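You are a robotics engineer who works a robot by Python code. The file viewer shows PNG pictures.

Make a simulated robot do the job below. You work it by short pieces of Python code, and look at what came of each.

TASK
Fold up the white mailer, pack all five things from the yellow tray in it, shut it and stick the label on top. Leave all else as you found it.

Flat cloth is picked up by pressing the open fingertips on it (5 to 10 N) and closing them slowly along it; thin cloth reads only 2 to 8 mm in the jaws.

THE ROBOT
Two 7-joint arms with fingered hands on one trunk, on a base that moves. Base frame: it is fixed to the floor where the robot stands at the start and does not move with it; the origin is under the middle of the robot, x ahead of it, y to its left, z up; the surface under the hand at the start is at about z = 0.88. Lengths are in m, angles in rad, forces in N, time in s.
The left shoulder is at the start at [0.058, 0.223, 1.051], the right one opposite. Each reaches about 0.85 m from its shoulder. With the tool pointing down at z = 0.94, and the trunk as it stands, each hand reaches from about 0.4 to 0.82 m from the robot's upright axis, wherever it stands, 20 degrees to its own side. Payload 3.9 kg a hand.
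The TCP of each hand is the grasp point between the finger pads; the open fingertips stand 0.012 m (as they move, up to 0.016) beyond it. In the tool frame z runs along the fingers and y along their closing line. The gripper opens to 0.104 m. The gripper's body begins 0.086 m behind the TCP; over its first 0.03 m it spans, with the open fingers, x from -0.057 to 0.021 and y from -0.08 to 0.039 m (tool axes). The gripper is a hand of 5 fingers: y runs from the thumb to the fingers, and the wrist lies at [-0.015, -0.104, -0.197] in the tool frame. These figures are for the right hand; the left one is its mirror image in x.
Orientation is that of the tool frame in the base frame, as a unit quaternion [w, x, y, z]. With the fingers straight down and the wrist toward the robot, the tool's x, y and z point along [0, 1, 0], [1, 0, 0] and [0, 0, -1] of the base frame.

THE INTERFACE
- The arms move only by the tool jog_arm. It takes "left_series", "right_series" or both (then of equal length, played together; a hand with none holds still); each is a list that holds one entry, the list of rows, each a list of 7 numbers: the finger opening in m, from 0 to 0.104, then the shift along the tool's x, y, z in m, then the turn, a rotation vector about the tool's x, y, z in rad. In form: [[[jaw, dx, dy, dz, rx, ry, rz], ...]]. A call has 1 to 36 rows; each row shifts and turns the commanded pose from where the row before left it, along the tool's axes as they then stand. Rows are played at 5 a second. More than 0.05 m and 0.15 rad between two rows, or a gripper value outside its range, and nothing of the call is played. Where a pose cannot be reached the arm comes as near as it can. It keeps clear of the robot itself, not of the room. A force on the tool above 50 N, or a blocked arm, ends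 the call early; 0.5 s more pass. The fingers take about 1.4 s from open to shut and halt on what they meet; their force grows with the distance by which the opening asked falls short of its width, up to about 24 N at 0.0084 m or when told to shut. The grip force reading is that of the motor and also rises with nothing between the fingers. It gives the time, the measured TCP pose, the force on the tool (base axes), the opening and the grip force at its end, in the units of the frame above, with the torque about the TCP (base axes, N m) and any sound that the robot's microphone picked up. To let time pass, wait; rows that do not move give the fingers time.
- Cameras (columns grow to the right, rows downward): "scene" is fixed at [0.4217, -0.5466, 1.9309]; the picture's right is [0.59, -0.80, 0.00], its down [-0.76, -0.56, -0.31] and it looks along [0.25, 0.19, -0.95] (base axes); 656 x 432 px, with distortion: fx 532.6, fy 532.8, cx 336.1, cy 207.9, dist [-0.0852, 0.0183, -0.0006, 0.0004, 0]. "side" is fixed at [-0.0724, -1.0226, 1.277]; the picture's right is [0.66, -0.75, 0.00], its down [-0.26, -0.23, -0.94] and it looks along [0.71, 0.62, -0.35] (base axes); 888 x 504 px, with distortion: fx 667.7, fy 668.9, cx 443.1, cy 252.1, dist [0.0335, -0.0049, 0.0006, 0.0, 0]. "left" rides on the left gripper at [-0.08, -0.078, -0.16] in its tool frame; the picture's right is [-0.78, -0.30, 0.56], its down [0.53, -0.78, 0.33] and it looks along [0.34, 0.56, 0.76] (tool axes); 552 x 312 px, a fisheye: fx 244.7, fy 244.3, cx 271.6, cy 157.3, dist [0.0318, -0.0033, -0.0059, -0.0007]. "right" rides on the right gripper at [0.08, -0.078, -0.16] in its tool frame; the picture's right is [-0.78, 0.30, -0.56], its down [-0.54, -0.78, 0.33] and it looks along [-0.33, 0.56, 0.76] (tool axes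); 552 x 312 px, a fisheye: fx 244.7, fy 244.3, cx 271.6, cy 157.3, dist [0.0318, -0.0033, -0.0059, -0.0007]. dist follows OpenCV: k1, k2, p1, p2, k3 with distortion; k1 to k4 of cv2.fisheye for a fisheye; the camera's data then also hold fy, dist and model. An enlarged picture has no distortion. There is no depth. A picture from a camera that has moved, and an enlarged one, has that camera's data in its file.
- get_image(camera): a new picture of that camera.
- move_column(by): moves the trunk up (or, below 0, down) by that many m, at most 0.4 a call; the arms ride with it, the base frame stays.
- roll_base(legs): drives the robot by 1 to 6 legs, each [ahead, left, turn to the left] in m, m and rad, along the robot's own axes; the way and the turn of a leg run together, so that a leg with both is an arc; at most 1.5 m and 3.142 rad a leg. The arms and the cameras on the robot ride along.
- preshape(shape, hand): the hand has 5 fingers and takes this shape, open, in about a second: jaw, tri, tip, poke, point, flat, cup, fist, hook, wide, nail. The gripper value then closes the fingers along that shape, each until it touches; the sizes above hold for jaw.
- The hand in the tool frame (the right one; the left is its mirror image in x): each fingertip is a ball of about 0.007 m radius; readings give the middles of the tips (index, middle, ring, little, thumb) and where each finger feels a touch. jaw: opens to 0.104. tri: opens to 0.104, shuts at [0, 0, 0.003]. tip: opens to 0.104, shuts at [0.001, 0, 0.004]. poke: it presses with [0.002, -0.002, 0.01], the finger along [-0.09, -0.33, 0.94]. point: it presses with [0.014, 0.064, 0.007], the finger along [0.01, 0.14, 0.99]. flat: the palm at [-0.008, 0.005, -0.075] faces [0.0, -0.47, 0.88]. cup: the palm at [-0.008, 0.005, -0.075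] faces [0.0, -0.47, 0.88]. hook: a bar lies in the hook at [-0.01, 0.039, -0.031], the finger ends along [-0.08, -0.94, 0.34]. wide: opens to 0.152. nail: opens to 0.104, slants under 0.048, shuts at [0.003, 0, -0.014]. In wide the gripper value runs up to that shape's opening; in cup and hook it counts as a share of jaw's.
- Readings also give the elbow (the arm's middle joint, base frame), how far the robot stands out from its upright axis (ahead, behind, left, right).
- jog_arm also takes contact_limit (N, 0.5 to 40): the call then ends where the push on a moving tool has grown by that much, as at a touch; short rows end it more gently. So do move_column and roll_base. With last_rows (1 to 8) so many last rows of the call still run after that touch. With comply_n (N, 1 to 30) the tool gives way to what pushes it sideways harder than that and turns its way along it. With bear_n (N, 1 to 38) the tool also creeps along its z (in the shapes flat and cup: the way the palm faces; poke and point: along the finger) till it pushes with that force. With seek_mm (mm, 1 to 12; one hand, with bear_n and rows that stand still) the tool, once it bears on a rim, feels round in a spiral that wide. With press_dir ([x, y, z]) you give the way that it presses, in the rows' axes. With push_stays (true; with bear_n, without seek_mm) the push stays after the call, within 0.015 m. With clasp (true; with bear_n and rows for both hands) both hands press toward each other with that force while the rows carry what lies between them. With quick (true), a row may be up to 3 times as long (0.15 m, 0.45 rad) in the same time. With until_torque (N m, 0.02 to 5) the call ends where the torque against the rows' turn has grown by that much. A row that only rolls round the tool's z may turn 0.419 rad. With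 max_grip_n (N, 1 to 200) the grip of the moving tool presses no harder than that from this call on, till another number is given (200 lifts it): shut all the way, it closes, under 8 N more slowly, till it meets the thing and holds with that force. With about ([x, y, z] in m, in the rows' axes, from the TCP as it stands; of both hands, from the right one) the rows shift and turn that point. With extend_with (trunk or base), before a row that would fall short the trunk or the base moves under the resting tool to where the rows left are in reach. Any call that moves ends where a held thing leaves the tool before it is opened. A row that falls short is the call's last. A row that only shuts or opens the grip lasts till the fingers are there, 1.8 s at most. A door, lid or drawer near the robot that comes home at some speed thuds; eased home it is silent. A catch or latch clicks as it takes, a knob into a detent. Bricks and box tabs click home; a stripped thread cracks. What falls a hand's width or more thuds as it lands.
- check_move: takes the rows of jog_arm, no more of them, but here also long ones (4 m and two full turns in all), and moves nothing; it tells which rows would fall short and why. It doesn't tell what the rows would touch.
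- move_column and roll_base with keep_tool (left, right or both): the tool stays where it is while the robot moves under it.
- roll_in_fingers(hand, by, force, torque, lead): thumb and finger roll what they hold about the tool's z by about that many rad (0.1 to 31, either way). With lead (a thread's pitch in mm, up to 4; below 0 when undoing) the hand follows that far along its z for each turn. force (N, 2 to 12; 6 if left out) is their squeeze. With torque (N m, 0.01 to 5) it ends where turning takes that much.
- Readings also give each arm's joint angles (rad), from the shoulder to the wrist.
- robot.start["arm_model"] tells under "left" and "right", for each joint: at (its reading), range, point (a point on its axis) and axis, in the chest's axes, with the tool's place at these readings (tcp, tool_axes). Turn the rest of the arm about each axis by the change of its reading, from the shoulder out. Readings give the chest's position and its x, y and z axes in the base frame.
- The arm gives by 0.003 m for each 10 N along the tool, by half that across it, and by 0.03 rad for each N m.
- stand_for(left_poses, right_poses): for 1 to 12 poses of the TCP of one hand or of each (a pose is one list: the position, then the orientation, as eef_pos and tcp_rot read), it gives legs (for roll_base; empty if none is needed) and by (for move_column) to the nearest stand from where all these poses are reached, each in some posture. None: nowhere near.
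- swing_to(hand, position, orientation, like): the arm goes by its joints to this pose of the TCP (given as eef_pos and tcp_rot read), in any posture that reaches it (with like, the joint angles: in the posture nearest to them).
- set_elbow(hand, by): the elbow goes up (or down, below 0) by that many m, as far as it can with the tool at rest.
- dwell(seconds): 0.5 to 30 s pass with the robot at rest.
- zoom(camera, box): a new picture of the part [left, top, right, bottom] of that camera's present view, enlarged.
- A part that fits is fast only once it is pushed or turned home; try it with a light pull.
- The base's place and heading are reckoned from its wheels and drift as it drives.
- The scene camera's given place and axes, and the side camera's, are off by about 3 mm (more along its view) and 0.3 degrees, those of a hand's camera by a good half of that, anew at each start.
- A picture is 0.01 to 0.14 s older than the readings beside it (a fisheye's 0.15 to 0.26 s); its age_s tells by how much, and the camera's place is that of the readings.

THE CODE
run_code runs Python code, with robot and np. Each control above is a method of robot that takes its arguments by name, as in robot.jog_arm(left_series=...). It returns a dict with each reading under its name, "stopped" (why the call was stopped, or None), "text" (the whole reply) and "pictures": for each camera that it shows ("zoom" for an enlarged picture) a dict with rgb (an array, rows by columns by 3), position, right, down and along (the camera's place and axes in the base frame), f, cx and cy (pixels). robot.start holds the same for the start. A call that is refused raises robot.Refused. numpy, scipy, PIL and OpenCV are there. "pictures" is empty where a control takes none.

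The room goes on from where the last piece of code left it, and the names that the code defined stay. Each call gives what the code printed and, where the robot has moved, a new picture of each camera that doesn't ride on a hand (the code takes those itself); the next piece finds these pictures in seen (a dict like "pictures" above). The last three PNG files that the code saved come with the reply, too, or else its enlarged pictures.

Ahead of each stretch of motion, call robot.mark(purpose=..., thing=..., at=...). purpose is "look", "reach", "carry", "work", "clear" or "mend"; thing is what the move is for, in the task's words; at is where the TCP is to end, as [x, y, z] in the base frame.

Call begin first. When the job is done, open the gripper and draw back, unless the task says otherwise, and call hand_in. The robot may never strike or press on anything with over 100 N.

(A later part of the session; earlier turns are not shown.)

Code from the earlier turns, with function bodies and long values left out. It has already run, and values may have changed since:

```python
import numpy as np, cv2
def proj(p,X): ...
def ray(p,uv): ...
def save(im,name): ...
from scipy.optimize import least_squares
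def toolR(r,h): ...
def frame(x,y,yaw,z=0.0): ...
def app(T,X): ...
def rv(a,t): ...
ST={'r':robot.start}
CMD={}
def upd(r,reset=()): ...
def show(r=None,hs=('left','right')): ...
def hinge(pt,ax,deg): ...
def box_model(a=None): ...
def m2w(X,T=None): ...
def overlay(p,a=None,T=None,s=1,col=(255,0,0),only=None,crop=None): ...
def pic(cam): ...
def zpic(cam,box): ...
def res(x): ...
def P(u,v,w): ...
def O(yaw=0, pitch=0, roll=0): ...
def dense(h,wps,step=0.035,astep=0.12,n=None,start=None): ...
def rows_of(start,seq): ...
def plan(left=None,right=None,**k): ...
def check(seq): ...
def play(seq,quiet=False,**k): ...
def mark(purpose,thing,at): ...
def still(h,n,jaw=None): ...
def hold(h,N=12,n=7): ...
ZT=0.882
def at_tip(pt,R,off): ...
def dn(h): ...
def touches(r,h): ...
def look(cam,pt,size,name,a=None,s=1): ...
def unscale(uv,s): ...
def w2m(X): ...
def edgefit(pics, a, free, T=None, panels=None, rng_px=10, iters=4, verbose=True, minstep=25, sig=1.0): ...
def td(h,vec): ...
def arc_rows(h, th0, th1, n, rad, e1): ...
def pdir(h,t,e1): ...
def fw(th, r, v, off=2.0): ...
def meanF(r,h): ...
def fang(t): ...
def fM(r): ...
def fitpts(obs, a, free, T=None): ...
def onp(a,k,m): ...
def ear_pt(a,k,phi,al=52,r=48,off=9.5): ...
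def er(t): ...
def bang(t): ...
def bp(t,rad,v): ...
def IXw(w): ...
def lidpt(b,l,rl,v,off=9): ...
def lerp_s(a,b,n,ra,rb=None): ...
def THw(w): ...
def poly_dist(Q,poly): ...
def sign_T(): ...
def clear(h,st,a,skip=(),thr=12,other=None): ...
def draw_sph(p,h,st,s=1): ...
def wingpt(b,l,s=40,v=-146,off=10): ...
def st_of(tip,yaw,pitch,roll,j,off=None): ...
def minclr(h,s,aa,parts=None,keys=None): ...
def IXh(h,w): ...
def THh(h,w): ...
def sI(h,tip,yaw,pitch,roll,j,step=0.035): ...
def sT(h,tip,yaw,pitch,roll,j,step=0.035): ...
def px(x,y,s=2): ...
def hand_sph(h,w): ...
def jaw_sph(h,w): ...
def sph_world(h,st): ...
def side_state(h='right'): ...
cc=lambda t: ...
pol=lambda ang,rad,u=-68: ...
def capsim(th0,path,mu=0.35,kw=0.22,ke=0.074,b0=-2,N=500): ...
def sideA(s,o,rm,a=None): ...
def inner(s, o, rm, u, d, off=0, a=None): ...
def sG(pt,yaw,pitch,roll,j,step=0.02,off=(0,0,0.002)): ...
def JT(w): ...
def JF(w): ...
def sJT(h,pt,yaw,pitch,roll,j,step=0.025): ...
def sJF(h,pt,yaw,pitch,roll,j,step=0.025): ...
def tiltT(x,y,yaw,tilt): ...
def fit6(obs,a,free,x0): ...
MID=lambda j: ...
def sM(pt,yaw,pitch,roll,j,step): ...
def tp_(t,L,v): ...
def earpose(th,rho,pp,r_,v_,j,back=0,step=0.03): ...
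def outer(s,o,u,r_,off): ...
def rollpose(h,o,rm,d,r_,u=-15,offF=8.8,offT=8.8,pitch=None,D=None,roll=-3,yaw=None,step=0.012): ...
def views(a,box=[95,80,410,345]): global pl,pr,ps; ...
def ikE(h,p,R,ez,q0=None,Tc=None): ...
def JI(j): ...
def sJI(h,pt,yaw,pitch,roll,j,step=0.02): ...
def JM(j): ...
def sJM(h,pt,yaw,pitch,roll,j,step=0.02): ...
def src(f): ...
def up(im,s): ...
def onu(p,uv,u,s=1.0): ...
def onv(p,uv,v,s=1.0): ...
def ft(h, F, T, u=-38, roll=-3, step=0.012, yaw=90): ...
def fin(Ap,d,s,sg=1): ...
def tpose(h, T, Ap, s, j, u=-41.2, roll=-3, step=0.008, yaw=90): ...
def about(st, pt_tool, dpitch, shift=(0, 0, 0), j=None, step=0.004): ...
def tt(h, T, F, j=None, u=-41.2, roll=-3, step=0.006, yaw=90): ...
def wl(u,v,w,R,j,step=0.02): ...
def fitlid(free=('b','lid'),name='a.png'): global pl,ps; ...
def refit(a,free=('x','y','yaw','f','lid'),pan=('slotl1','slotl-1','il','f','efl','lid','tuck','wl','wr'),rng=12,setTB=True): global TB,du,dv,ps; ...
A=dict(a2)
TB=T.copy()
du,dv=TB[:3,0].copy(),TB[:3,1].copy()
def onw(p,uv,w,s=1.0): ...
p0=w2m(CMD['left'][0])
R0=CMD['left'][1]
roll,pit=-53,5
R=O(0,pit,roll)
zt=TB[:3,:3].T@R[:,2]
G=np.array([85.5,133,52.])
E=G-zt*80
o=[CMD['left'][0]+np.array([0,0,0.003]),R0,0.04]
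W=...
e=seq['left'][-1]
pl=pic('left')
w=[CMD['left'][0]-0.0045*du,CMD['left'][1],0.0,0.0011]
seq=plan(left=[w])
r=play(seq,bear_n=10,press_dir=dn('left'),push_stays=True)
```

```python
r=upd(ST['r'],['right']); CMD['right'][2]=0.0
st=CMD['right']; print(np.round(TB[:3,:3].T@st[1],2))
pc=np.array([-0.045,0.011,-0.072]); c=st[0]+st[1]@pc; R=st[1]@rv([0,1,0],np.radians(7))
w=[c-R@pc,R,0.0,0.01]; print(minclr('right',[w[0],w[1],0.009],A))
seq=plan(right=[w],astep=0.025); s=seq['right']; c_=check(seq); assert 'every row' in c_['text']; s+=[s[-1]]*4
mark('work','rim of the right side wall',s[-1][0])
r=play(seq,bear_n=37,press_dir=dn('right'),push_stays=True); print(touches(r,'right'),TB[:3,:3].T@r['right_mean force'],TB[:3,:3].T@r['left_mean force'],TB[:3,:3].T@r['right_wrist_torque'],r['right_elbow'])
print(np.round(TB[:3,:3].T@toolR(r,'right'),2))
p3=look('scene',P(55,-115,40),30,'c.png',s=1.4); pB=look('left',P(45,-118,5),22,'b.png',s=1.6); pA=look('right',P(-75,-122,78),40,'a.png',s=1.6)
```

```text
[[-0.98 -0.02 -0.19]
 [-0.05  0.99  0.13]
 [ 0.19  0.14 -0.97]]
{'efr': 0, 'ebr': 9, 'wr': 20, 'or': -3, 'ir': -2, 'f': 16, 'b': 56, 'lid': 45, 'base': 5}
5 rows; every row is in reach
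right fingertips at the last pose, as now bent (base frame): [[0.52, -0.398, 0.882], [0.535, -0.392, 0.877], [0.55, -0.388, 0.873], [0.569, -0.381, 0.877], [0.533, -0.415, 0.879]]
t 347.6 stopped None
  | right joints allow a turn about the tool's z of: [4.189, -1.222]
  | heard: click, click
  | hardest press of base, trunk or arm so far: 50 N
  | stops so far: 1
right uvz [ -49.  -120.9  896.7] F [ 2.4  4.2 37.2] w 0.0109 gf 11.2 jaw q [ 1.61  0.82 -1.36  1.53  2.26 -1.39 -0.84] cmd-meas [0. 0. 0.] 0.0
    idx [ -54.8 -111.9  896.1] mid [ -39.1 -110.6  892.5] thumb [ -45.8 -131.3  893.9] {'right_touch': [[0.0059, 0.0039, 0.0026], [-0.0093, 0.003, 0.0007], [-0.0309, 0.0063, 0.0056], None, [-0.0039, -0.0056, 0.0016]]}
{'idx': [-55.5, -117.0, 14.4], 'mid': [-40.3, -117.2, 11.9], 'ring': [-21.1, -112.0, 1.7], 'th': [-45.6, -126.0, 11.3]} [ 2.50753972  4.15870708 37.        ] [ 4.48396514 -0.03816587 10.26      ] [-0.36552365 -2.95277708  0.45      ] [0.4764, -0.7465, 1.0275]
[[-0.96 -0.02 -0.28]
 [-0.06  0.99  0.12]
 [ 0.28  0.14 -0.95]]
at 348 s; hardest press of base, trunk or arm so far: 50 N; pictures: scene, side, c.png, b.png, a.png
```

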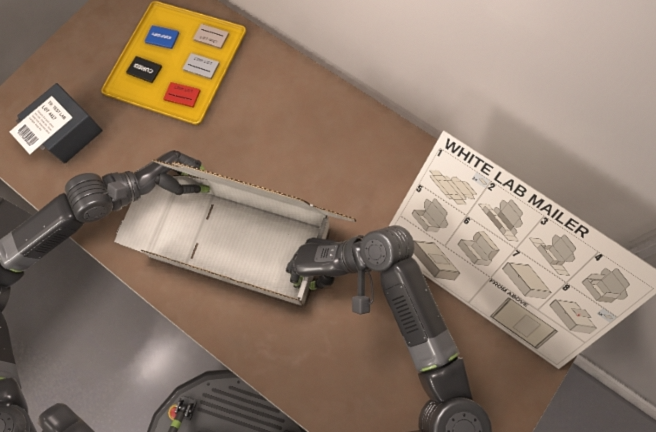

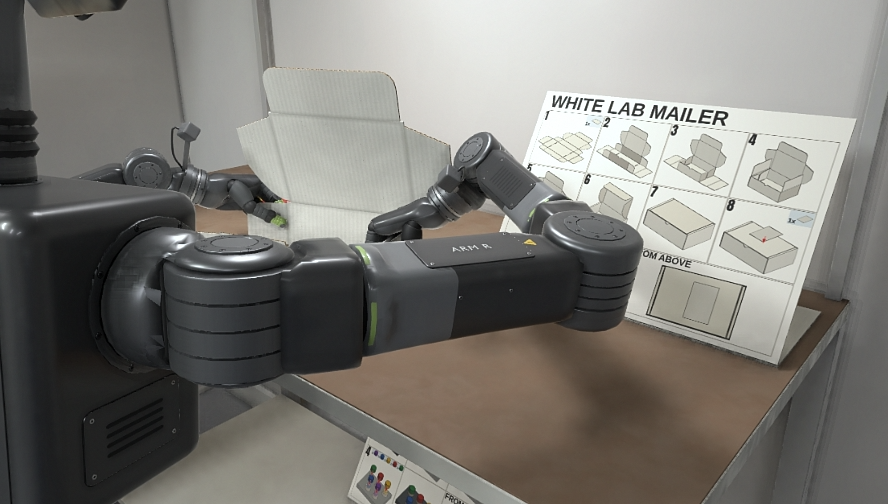

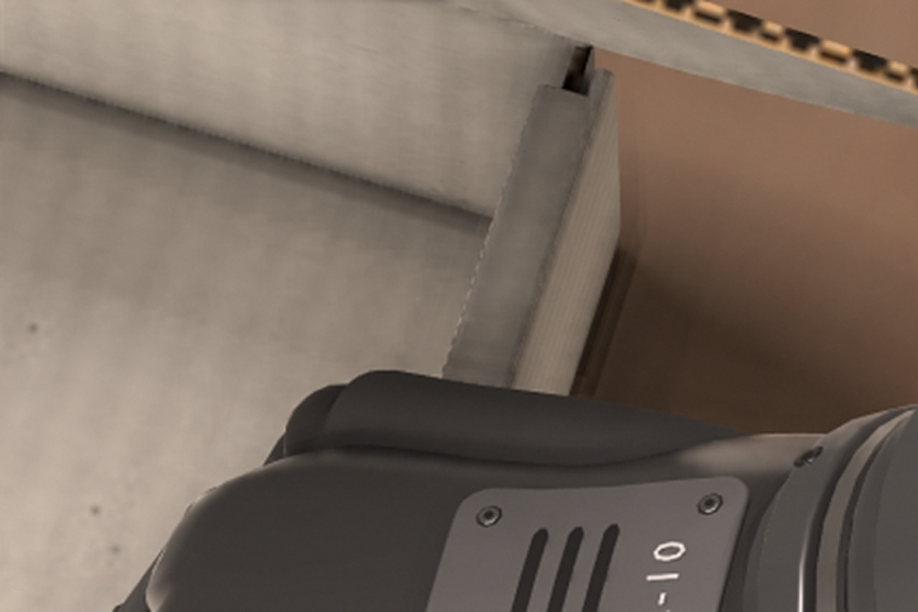

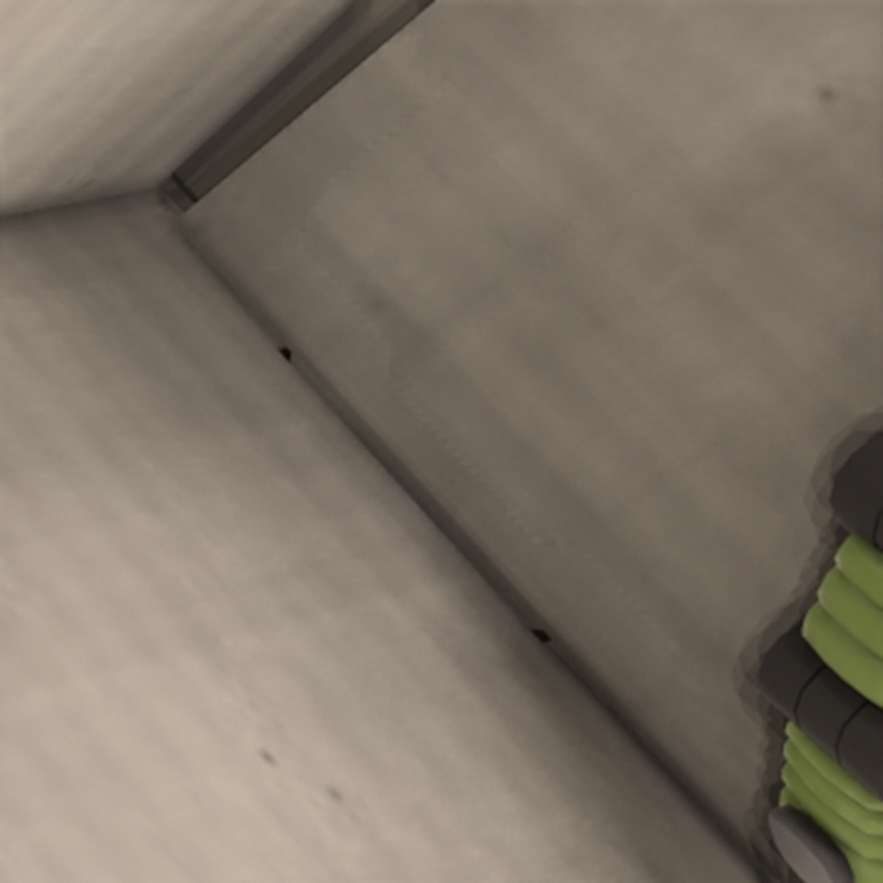

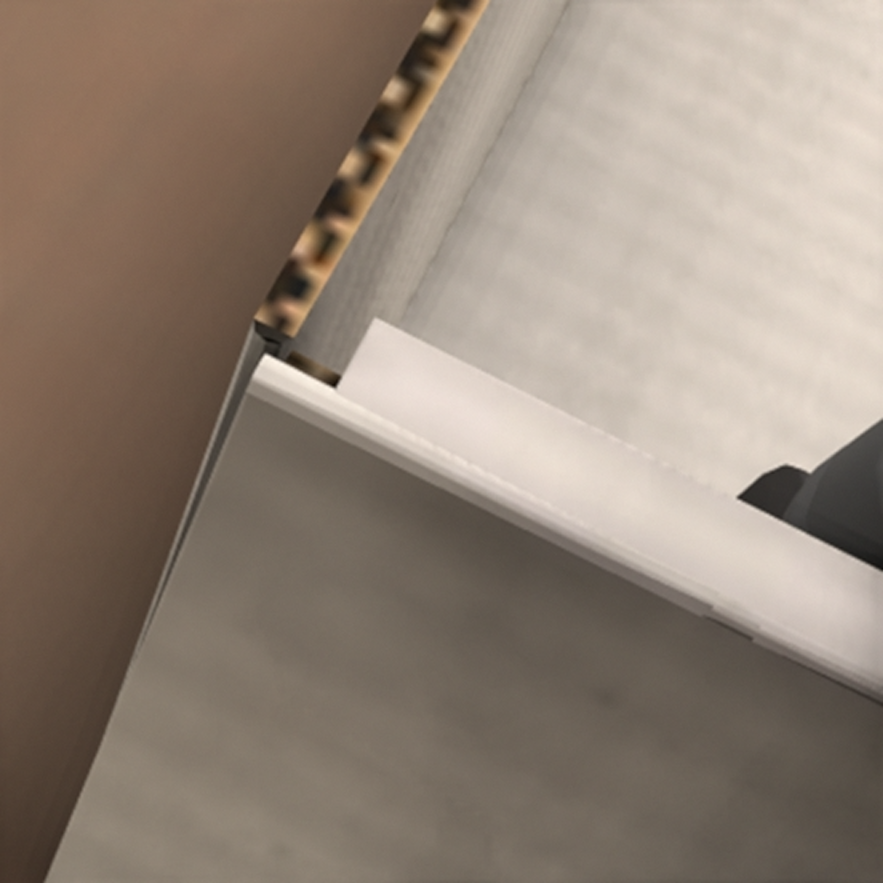

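```python
A.update({'or':90,'rr':90,'ir':90,'efr':90,'ebr':90})
ps=zpic('scene',[95,80,410,345]); T,_=edgefit([ps],A,['x','y','yaw'],panels=['slotl1','slotl-1','il'],rng_px=10)
pl=zpic('left',[200,120,480,312]); T2,_=edgefit([pl],A,['x','y'],T=T,panels=['slotl1','slotl-1'],rng_px=22)
TB=T.copy(); du,dv=TB[:3,0].copy(),TB[:3,1].copy(); print(np.round((np.linalg.inv(T)@T2)[:2,3]*1000,1))
_,a2=edgefit([ps],A,['lid','f'],panels=['tuck','wr','efl'],rng_px=12); save(overlay(ps,a2,s=2),'a.png'); A['lid']=float(a2['lid'])
def earC(k,th,a,r_,off,aa=None):
    # ball centre off the ear's outer face; k 'ebl' or 'efl'
    aa=dict(aa or A); aa[k]=th; sg=1 if k[1]=='b' else -1
    return onp(aa,k,(sg*(81.5+r_),122.5+a,-1.5-off))
def simear(h,seq,k,aa,th0=0):
    th=th0; out=[]
    for s in seq:
        a=dict(aa); W=sph_world(h,s); S=np.vstack(list(W.values())); Xm=w2m(S[:,:3]); rr=S[:,3]*1000
        def dist(t):
            a[k]=t; H,poly=box_model(a)[k]; return (poly_dist(app(np.linalg.inv(H),Xm),poly)-rr).min()
        n=0
        while dist(th)<0 and th<185: th+=1
        a[k]=th; out.append((th,{q:x for q,x in minclr(h,s,a).items() if x<8 and q!=k}))
    return out
upd(ST['r'],['left']); CMD['left'][2]=0.0; CMD['left'][0]=CMD['left'][0]+np.array([0,0,-0.0037])-0.0008*du
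j=0.03
W=[[CMD['left'][0]+np.array([0,0,0.004])+0.001*du,CMD['left'][1],j,0.002],
   sJI('left',earC('ebl',0,56,48,13),0,5,-50,j,0.02),sJI('left',earC('ebl',30,58,48,8.5),0,8,-44,j,0.016),sJI('left',earC('ebl',60,58,47,8.5),0,10,-36,j,0.018),
   sJI('left',earC('ebl',90,58,46,8.5),0,14,-26,j,0.018),sJI('left',earC('ebl',120,58,45,8.5),0,18,-18,j,0.018),sJI('left',earC('ebl',150,58,44,8.5),0,22,-12,j,0.016),sJI('left',earC('ebl',170,58,44,8.5),0,24,-10,j,0.01)]
seq=plan(left=W); c=check(seq)
fine=dense('left',[w[:3]+[0.006] for w in W],astep=0.05)
for i,o in enumerate(simear('left',fine[3:],'ebl',A)):
    if i%3==0 or o[1]: print(i,o)
print(o)
```

```text
{'x': 0.5392, 'y': -0.2707, 'yaw': 19.3013} n 51 inl 50 med 0.27
{'x': 0.5397, 'y': -0.2711} n 24 inl 23 med 0.87
[ 0.4 -0.5]
{'lid': 18.7538, 'f': 85.5101} n 88 inl 59 med 0.85
16 rows; every row is in reach
left fingertips at the last pose, as now bent (base frame): [[0.565, -0.192, 0.915], [0.558, -0.177, 0.913], [0.55, -0.162, 0.912], [0.543, -0.146, 0.921], [0.552, -0.192, 0.911]]
0 (0, {})
3 (0, {})
6 (0, {})
9 (11, {})
12 (30, {})
15 (48, {})
18 (66, {})
21 (84, {})
24 (101, {})
27 (119, {})
30 (136, {})
33 (154, {})
36 (171, {'b': 7})
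(171, {'b': 7})
at 348 s; hardest press of base, trunk or arm so far: 50 N; pictures: scene, side, a.png
```

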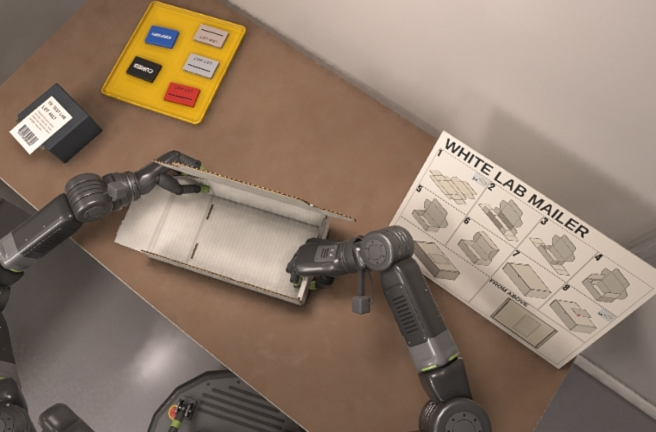

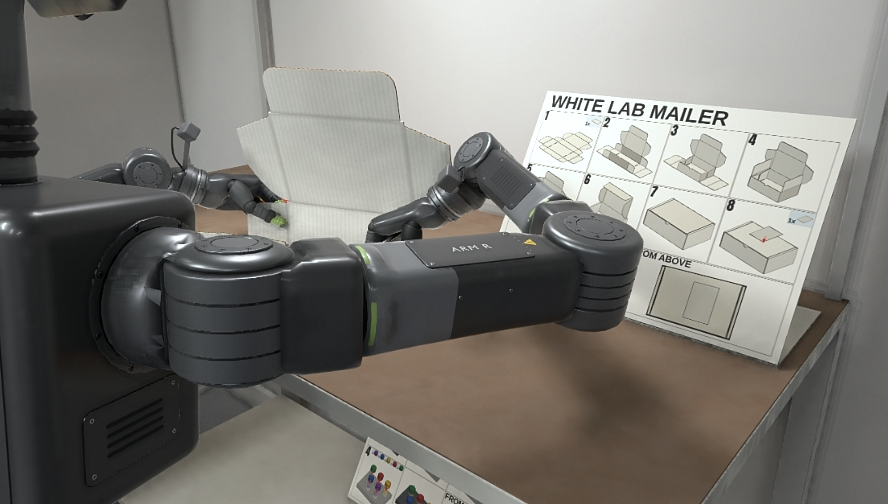

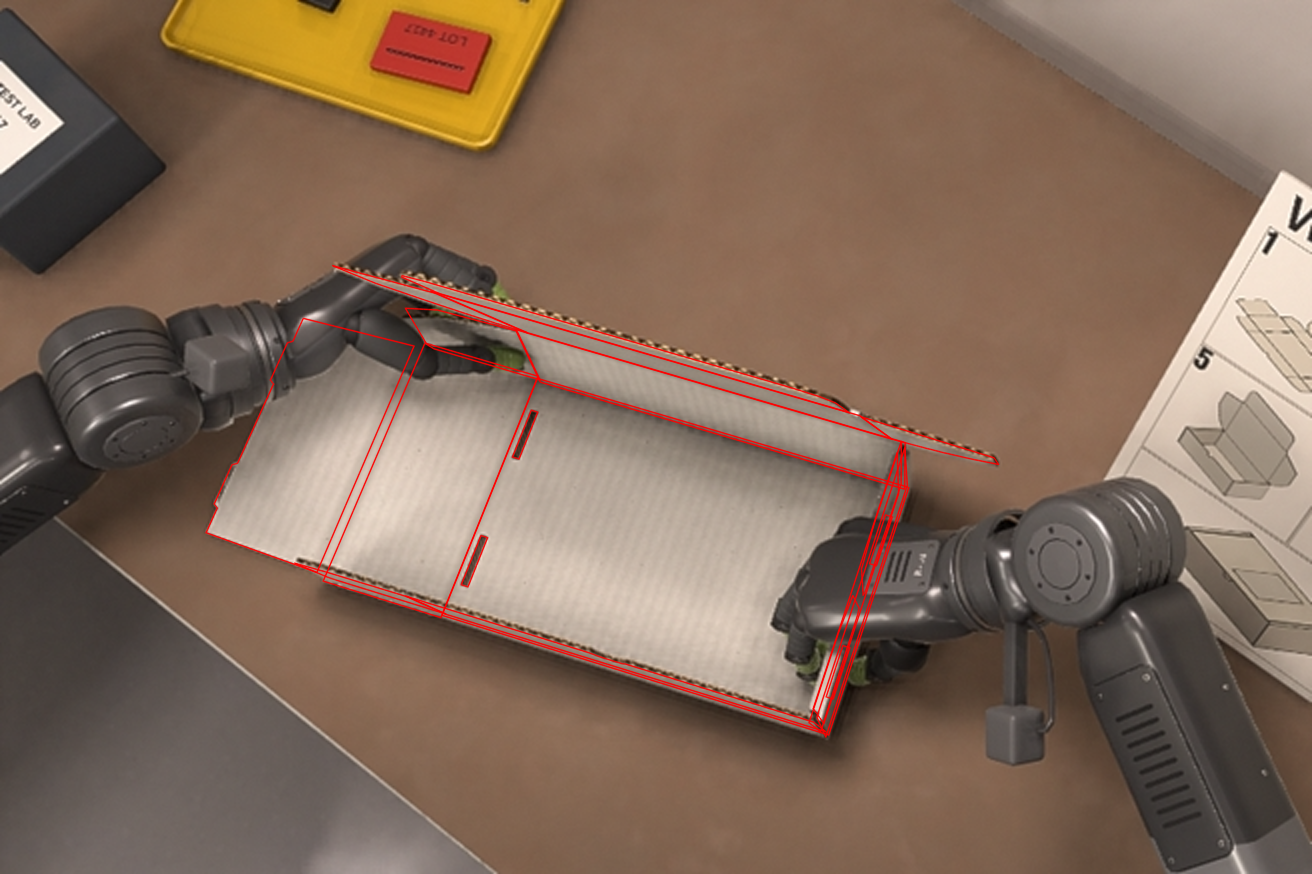

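```python
upd(ST['r'],['right']); CMD['right'][2]=0.0
mark('work','hold the mailer by its right side',CMD['right'][0])
r=play(still('right',3),bear_n=26,press_dir=dn('right'),push_stays=True,max_grip_n=200,quiet=True); print(r['stopped'],r['right_contact_force'],r['right_gripper_force'])
o=W[0][:3]
mark('reach','back left ear of the mailer',W[1][0])
r=play({'left':[o]*3},quiet=True); print(r['stopped'],r['left_gripper_width'])
seq=plan(left=W[1:]); mark('work','back left ear of the mailer',W[-1][0])
seq['left']+=[seq['left'][-1]]*2
r=play(seq); print(touches(r,'left'),TB[:3,:3].T@r['right_mean force'],TB[:3,:3].T@r['left_mean force'])
ps=zpic('scene',[95,80,410,345]); T,_=edgefit([ps],A,['x','y','yaw'],panels=['slotl1','slotl-1','il'],rng_px=10)
aa=dict(A,ebl=170); save(overlay(ps,aa,T=T,s=2),'a.png'); pl=pic('left'); save(overlay(pl,aa,T=T,s=2),'b.png')
```

```text
None [0.6, 5.7, 27.1] 24.6
None 0.0225
t 353.6 stopped None
  | left joints allow a turn about the tool's z of: [4.189, -1.571]
  | hardest press of base, trunk or arm so far: 50 N
  | stops so far: 1
left uvz [ 44.9  71.6 914.8] F [-2.5  0.1 -0.8] w 0.0316 gf 0.0 jaw q [ 1.39  0.56 -1.2   2.09  0.39 -1.5   1.35] cmd-meas [0.8 1.7 3.8] 0.8
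    idx [ 66.   65.4 920.9] mid [ 65.5  81.6 918.4] thumb [ 24.8  70.1 902.4] {'left_touch': [None, [0.01, 0.042, -0.0026], None, None, None]}
{'mid': [83.0, 81.9, 50.5]} [ 2.13141555  3.33281679 26.36      ] [-2.91792265  0.07891394 -0.03      ]
{'x': 0.5426, 'y': -0.2634, 'yaw': 17.4632} n 46 inl 41 med 0.53
at 354 s; hardest press of base, trunk or arm so far: 50 N; pictures: scene, side, a.png, b.png
```

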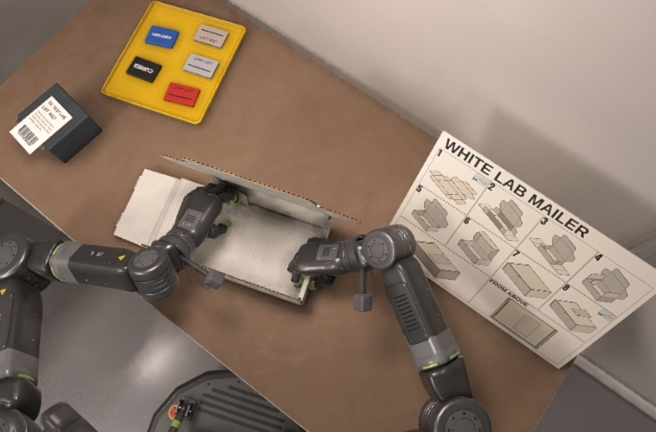

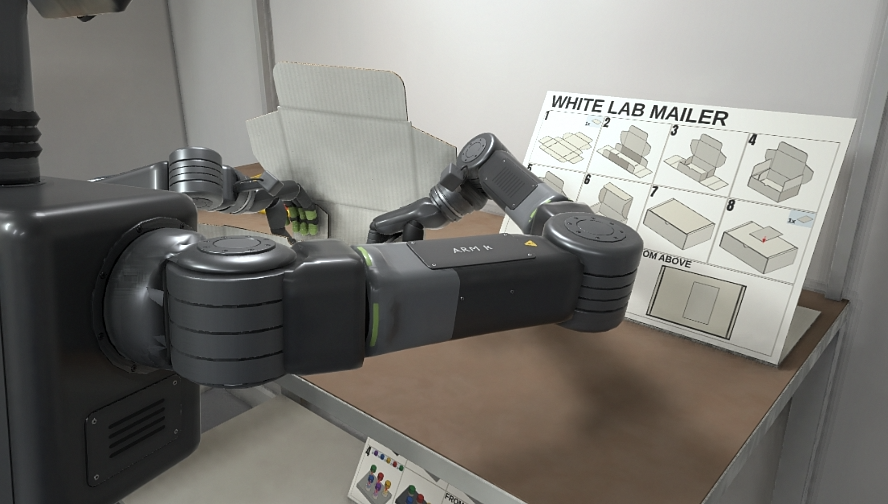

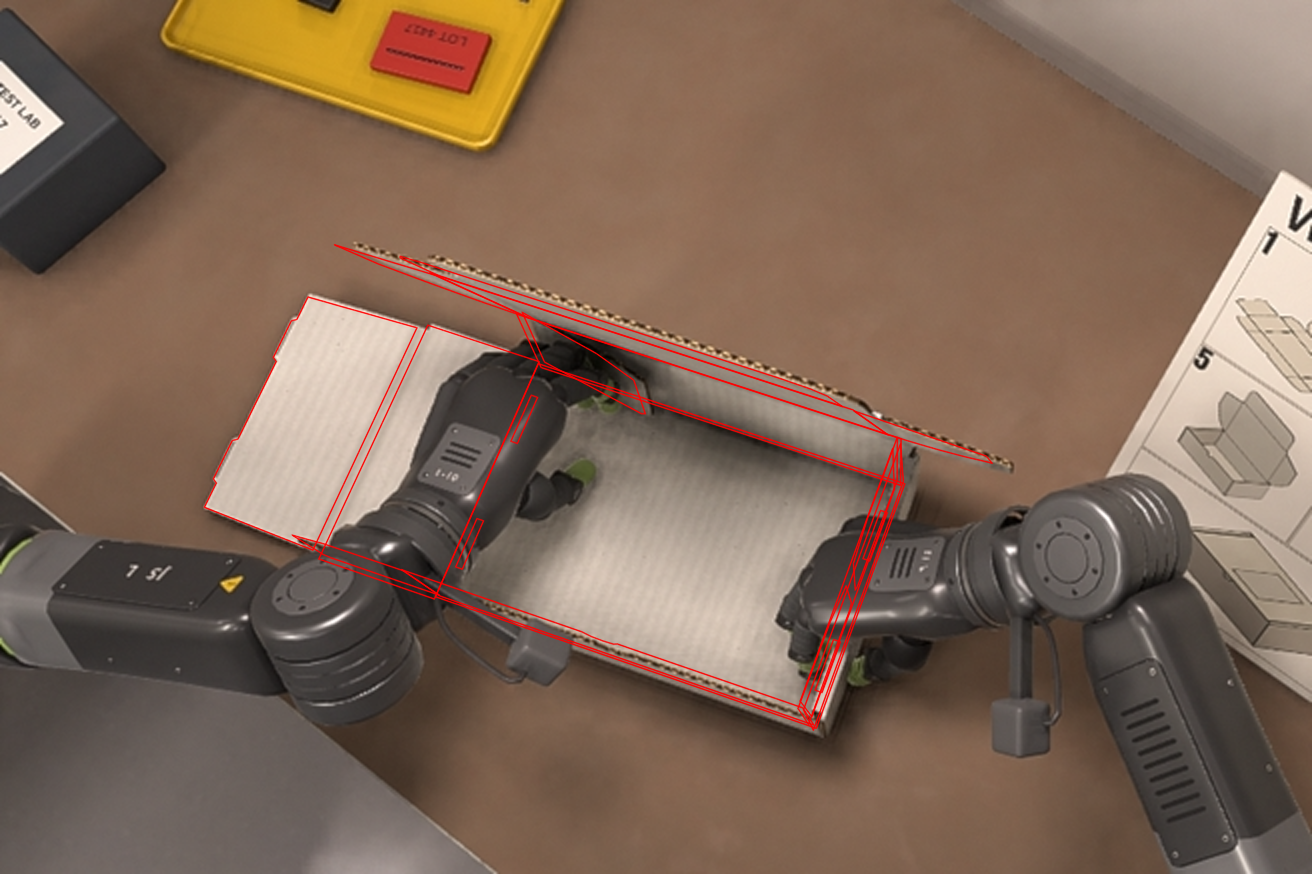

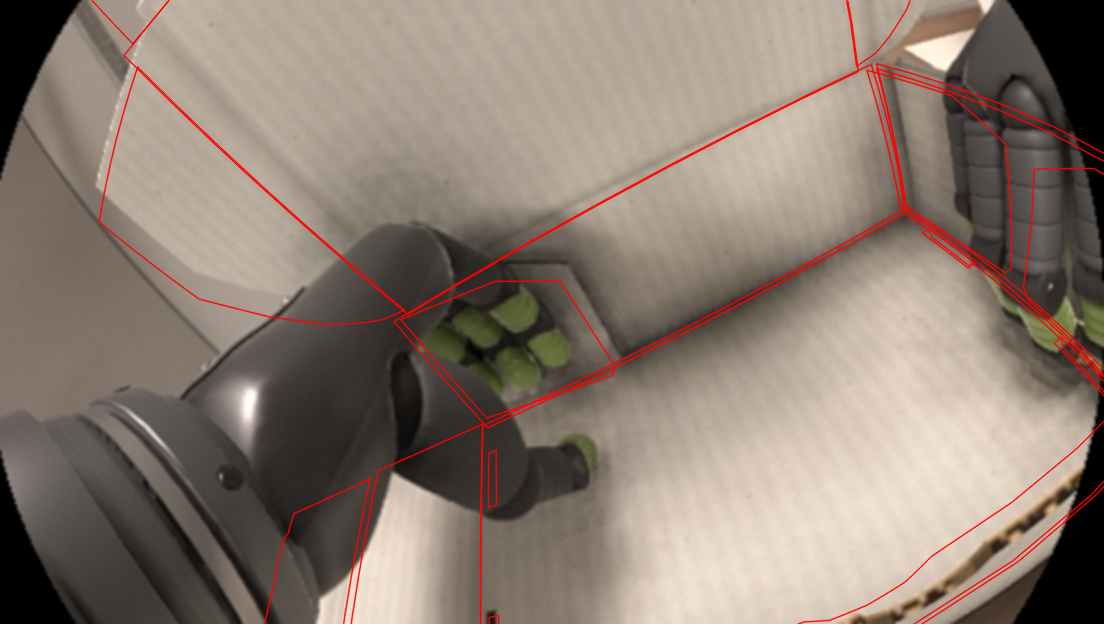

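```python
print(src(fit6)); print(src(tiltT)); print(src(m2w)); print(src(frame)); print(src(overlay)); show()
```

```text
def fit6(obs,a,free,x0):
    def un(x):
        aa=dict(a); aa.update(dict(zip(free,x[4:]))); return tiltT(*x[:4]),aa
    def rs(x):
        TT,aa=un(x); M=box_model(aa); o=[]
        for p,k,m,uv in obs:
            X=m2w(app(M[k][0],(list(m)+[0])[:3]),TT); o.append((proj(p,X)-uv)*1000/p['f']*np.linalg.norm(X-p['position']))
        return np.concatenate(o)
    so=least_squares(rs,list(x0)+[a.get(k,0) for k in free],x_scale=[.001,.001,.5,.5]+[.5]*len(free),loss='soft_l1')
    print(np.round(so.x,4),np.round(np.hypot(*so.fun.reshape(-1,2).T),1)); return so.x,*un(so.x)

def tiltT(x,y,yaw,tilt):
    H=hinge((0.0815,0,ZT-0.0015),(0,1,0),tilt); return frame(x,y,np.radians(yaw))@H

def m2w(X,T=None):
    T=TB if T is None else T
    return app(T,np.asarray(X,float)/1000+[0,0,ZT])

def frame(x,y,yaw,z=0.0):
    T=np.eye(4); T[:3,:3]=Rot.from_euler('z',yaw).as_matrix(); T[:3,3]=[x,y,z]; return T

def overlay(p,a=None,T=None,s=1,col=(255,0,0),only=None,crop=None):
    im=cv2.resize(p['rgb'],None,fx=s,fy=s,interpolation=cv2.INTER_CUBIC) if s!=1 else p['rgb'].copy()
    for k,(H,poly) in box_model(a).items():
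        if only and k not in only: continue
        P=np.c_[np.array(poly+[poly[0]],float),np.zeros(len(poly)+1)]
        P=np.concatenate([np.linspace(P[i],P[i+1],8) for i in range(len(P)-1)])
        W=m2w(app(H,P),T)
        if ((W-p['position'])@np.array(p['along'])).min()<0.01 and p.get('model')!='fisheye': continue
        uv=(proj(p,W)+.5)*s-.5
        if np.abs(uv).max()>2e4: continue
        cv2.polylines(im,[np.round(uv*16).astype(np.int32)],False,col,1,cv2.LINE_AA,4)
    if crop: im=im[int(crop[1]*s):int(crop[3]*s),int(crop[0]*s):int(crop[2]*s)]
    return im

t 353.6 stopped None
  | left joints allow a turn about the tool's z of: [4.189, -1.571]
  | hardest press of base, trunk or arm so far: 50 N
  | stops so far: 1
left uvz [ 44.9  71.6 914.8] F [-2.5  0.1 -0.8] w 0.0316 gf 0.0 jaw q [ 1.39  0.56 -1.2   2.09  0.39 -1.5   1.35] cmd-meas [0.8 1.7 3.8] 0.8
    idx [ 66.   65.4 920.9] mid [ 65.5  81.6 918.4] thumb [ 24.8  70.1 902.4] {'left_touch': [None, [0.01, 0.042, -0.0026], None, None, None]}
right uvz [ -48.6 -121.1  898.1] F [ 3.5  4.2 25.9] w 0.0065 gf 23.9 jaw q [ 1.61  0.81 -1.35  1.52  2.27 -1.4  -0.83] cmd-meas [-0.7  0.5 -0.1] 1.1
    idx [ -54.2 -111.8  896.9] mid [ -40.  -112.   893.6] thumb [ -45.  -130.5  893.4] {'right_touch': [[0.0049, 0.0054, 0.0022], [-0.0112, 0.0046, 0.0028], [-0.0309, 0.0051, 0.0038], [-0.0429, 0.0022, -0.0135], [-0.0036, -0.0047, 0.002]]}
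at 354 s; hardest press of base, trunk or arm so far: 50 N; pictures: none, as the robot has not moved
```

```python
def tiltR(T,deg): return T@hinge((0,-0.127,ZT-0.0025),(1,0,0),deg)
def edgefit2(pics,a,free,x0,panels,rng_px=10,iters=4,minstep=25,sig=1.0,verbose=True):
    # like edgefit, with x,y,yaw and 'tilt' (left end up) ; x0 = dict of these four
    a=dict(a); base=dict(x0); x=np.array([base.get(k,a.get(k,0.)) for k in free],float)
    def unpack(x):
        d=dict(base); aa=dict(a)
        for k,v in zip(free,x):
            if k in base: d[k]=v
            else: aa[k]=float(v)
        return tiltR(frame(d['x'],d['y'],np.radians(d['yaw'])),d['tilt']),aa,d
    S=[]
    for k,(H,poly) in box_model(a).items():
        if k not in panels: continue
        Pn=np.array(poly,float); closed=k.startswith('slot')
        for i in range(len(Pn)-(0 if closed else 1)):
            A_,Bb=Pn[i],Pn[(i+1)%len(Pn)]; L=np.linalg.norm(Bb-A_)
            if L<(4 if closed else 12): continue
            for t in np.linspace(0.15,0.85,max(1,int(L/6))) if L>12 else [0.5]: S.append((k,np.r_[A_+(Bb-A_)*t,0],np.r_[(Bb-A_)/L,0],Pn.mean(0)))
    def pts(x):
        TT,aa,_=unpack(x); M=box_model(aa)
        return m2w(np.array([app(M[k][0],p) for k,p,d,c in S]),TT),m2w(np.array([app(M[k][0],p+d) for k,p,d,c in S]),TT),m2w(np.array([app(M[k][0],np.r_[c,0]) for k,p,d,c in S]),TT)
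    sgn=np.array([-1 if k.startswith('slot') else 1 for k,_,_,_ in S])
    G=[cv2.GaussianBlur(p['rgb'][...,2].astype(np.float32),(0,0),sig) for p in pics]
    for it in range(iters):
        X,X2,Xc=pts(x); obs=[]; Rg=max(3,rng_px/(1+it*0.7))
        for p,g in zip(pics,G):
            uv=proj(p,X); t=proj(p,X2)-uv; t/=np.linalg.norm(t,axis=1)[:,None]+1e-9; n=np.c_[-t[:,1],t[:,0]]
            n*=np.sign(((uv-proj(p,Xc))*n).sum(1))[:,None]
            ss=np.arange(-Rg-2,Rg+2.01,0.5); q=(uv[:,None]+ss[None,:,None]*n[:,None]).astype(np.float32)
            pr=cv2.remap(g,q[...,0],q[...,1],cv2.INTER_LINEAR,borderMode=cv2.BORDER_REPLICATE)
            d=(pr[:,:-8]-pr[:,8:])*sgn[:,None]; j=d.argmax(1); ok=(d.max(1)>minstep)&(j>0)&(j<d.shape[1]-1)&(uv>5).all(1)&(uv[:,0]<g.shape[1]-5)&(uv[:,1]<g.shape[0]-5)
            obs.append((ok,uv+ss[j+4][:,None]*n,n))
        def rs(x):
            X=pts(x)[0]; return np.concatenate([((proj(p,X)-m)*n).sum(1)[ok] for p,(ok,m,n) in zip(pics,obs)])
        so=least_squares(rs,x,loss='cauchy',f_scale=1.0,x_scale=[0.001 if k in ('x','y') else 0.5 for k in free]); x=so.x
    TT,aa,d=unpack(x)
    if verbose: print(dict(zip(free,np.round(x,4).tolist())),'n',len(so.fun),'inl',int((abs(so.fun)<1.5).sum()),'med',round(float(np.median(abs(so.fun))),2))
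    return TT,aa,d
X0={'x':0.5405,'y':-0.2712,'yaw':18.3,'tilt':2.0}
TT,aa,X1=edgefit2([ps],dict(A,ebl=172,f=88),['x','y','yaw','tilt','lid'],X0,['il','wl','wr','tuck','or','f'],rng_px=12)
save(overlay(ps,aa,T=TT,s=2),'a.png'); save(overlay(pl,aa,T=TT,s=2),'b.png')
```

```text
{'x': 0.5415, 'y': -0.2709, 'yaw': 17.2079, 'tilt': 1.8814, 'lid': 17.7391} n 165 inl 143 med 0.43
at 354 s; hardest press of base, trunk or arm so far: 50 N; pictures: a.png, b.png
```

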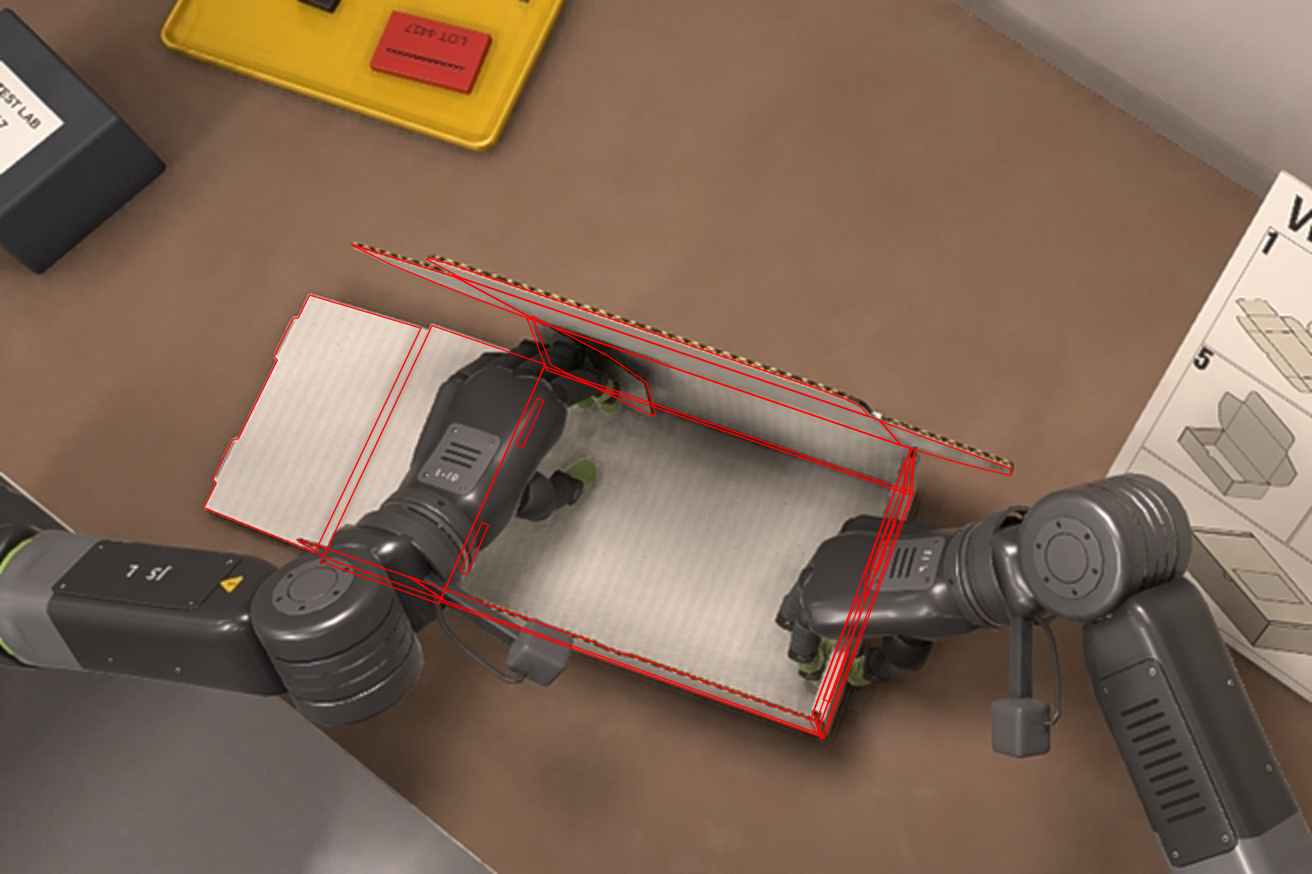

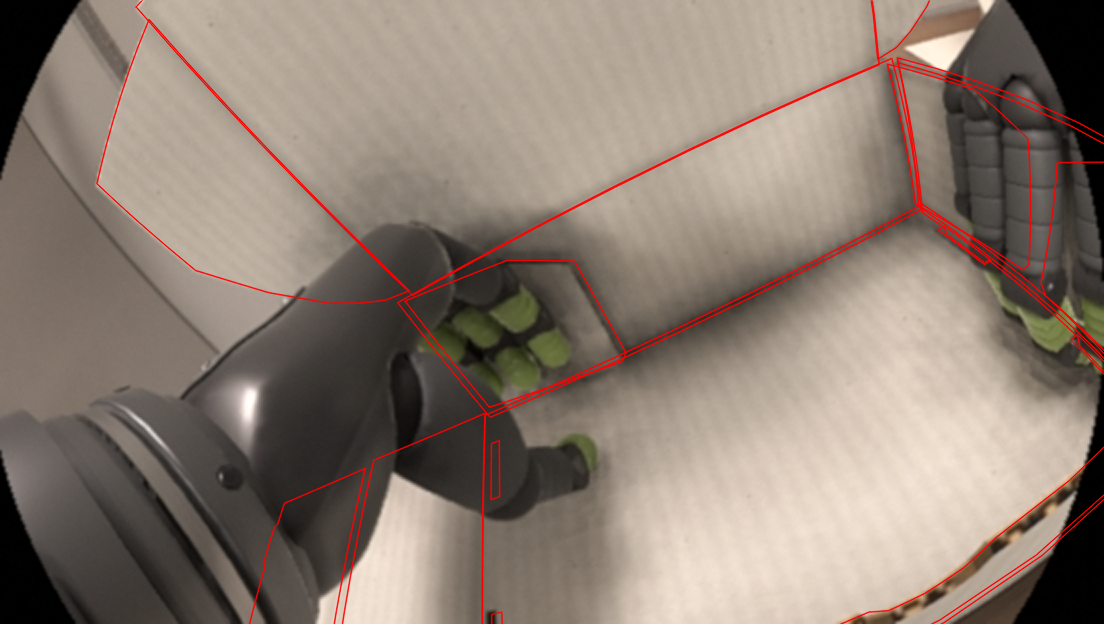

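```python
TB0=frame(X1['x'],X1['y'],np.radians(X1['yaw'])); TB=TT.copy(); du,dv=TB[:3,0].copy(),TB[:3,1].copy(); A.update(aa)
pF=zpic('left',[190,100,310,270]); save(cv2.resize(pF['rgb'],None,fx=1.6,fy=1.6,interpolation=cv2.INTER_CUBIC),'a.png')
pG=look('side',ST['r']['left_eef_pos']+np.array([0,0,0.03]),45,'b.png')
pH=look('right',ST['r']['left_eef_pos']+np.array([0,0,0.04]),45,'c.png',s=1.6)
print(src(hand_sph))
```

```text
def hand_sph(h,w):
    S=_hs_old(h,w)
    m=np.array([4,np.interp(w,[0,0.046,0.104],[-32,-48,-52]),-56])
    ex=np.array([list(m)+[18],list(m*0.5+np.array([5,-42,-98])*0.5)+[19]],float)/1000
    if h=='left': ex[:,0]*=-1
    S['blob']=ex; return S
at 354 s; hardest press of base, trunk or arm so far: 50 N; pictures: a.png, b.png, c.png
```

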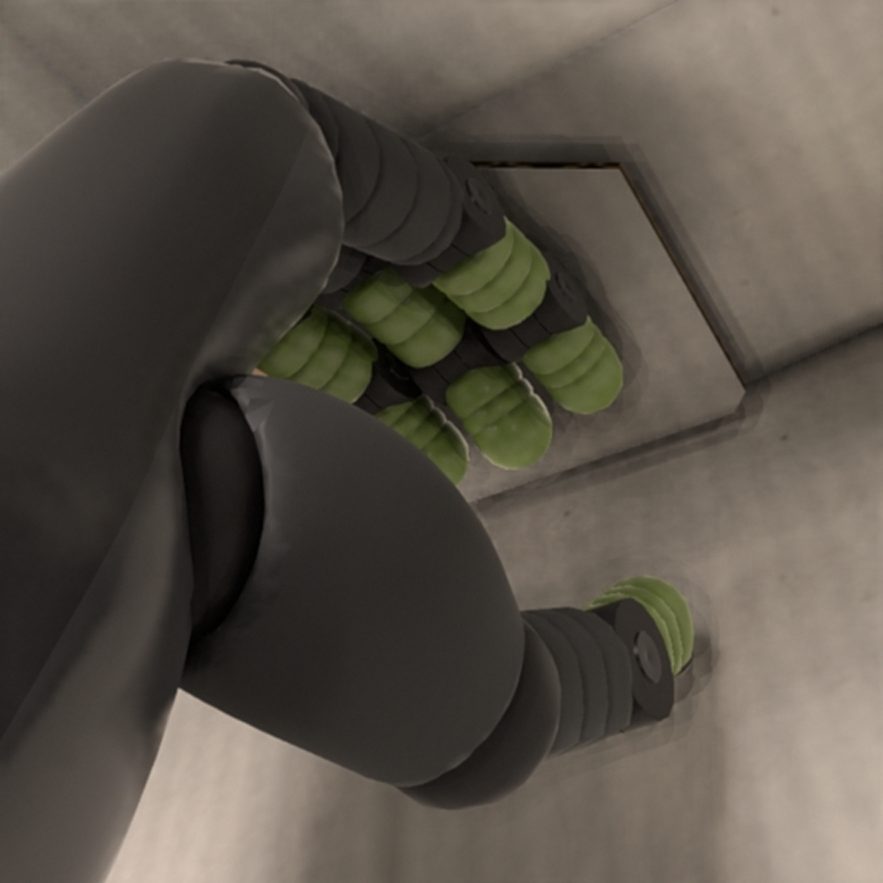

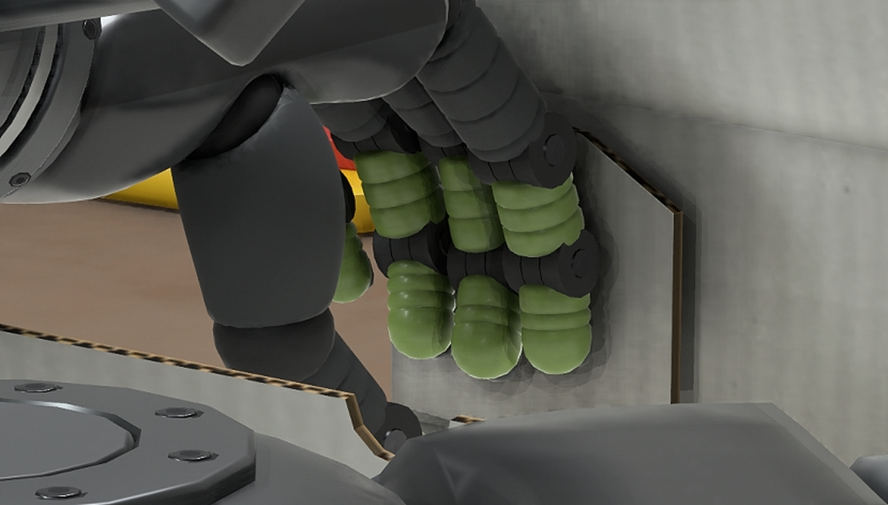

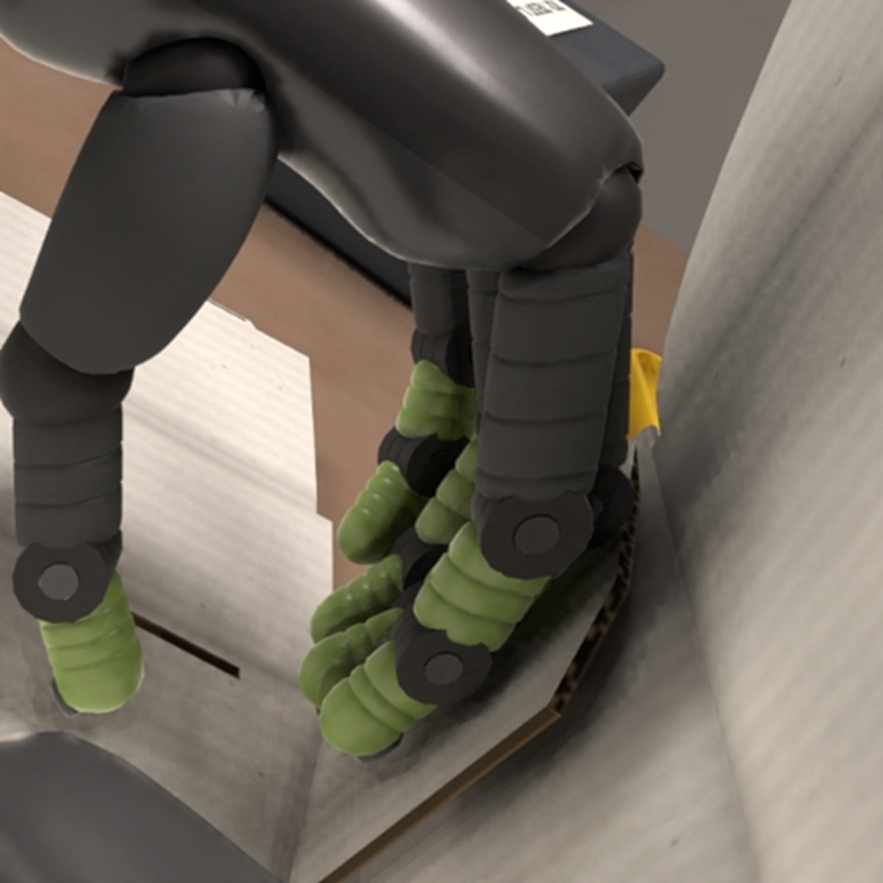

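```python
r=ST['r']; Rl=toolR(r,'left'); pl_=np.array(r['left_eef_pos'])
def ontool(p,uv,x,s=1.6):
    d=np.array(ray(p,np.array(uv,float)/s)).reshape(-1)[-3:]; o=Rl.T@(np.array(p['position'])-pl_)*1000; e=Rl.T@d
    return np.round(o+e*(x-o[0])/e[0],1)
for n,uv,x in [('tip',(360,715),-6),('dip',(443,667),-13.5),('pip',(537,535),-14),('pip back',(594,535),-14),('mcp',(590,225),-6),('mcp back',(642,185),-6),('palm low',(450,266),-12),('palm mid',(340,215),-12),('th tip',(98,668),0),('th ip',(58,580),-8),('th mcp',(68,365),-2),('th mcp front',(135,370),-2),('th mcp back',(0,370),-2),('blob front',(255,220),-3),('blob back',(50,215),-3),('blob top',(190,90),-5),('hand back',(520,0),-8)]:
    print(n,ontool(pH,uv,x))
print(r['left_fingertips'],r['left_gripper_width'])
```

```text
tip [-6.  22.3  4.1]
dip [-13.5  31.   -9.2]
pip [-14.   38.  -32.8]
pip back [-14.   46.1 -33.5]
mcp [ -6.   32.9 -76.8]
mcp back [ -6.   38.  -82.5]
palm low [-12.   14.3 -71.5]
palm mid [-12.   -2.8 -78. ]
th tip [  0.  -22.9   2.5]
th ip [ -8.  -33.3 -16.5]
th mcp [ -2.  -37.8 -51.5]
th mcp front [ -2.  -27.  -51.4]
th mcp back [ -2.  -48.8 -50.1]
blob front [ -3.  -13.6 -75.2]
blob back [ -3.  -44.7 -74.7]
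blob top [ -5.  -27.3 -93.2]
hand back [  -8.    14.1 -105.7]
[[-0.0057, 0.0218, 0.0038], [0.0107, 0.0203, 0.0032], [0.0275, 0.0219, 0.0002], [0.0423, 0.0246, -0.013], [-0.001, -0.0234, 0.0035]] 0.0316
at 354 s; hardest press of base, trunk or arm so far: 50 N; pictures: none, as the robot has not moved
```

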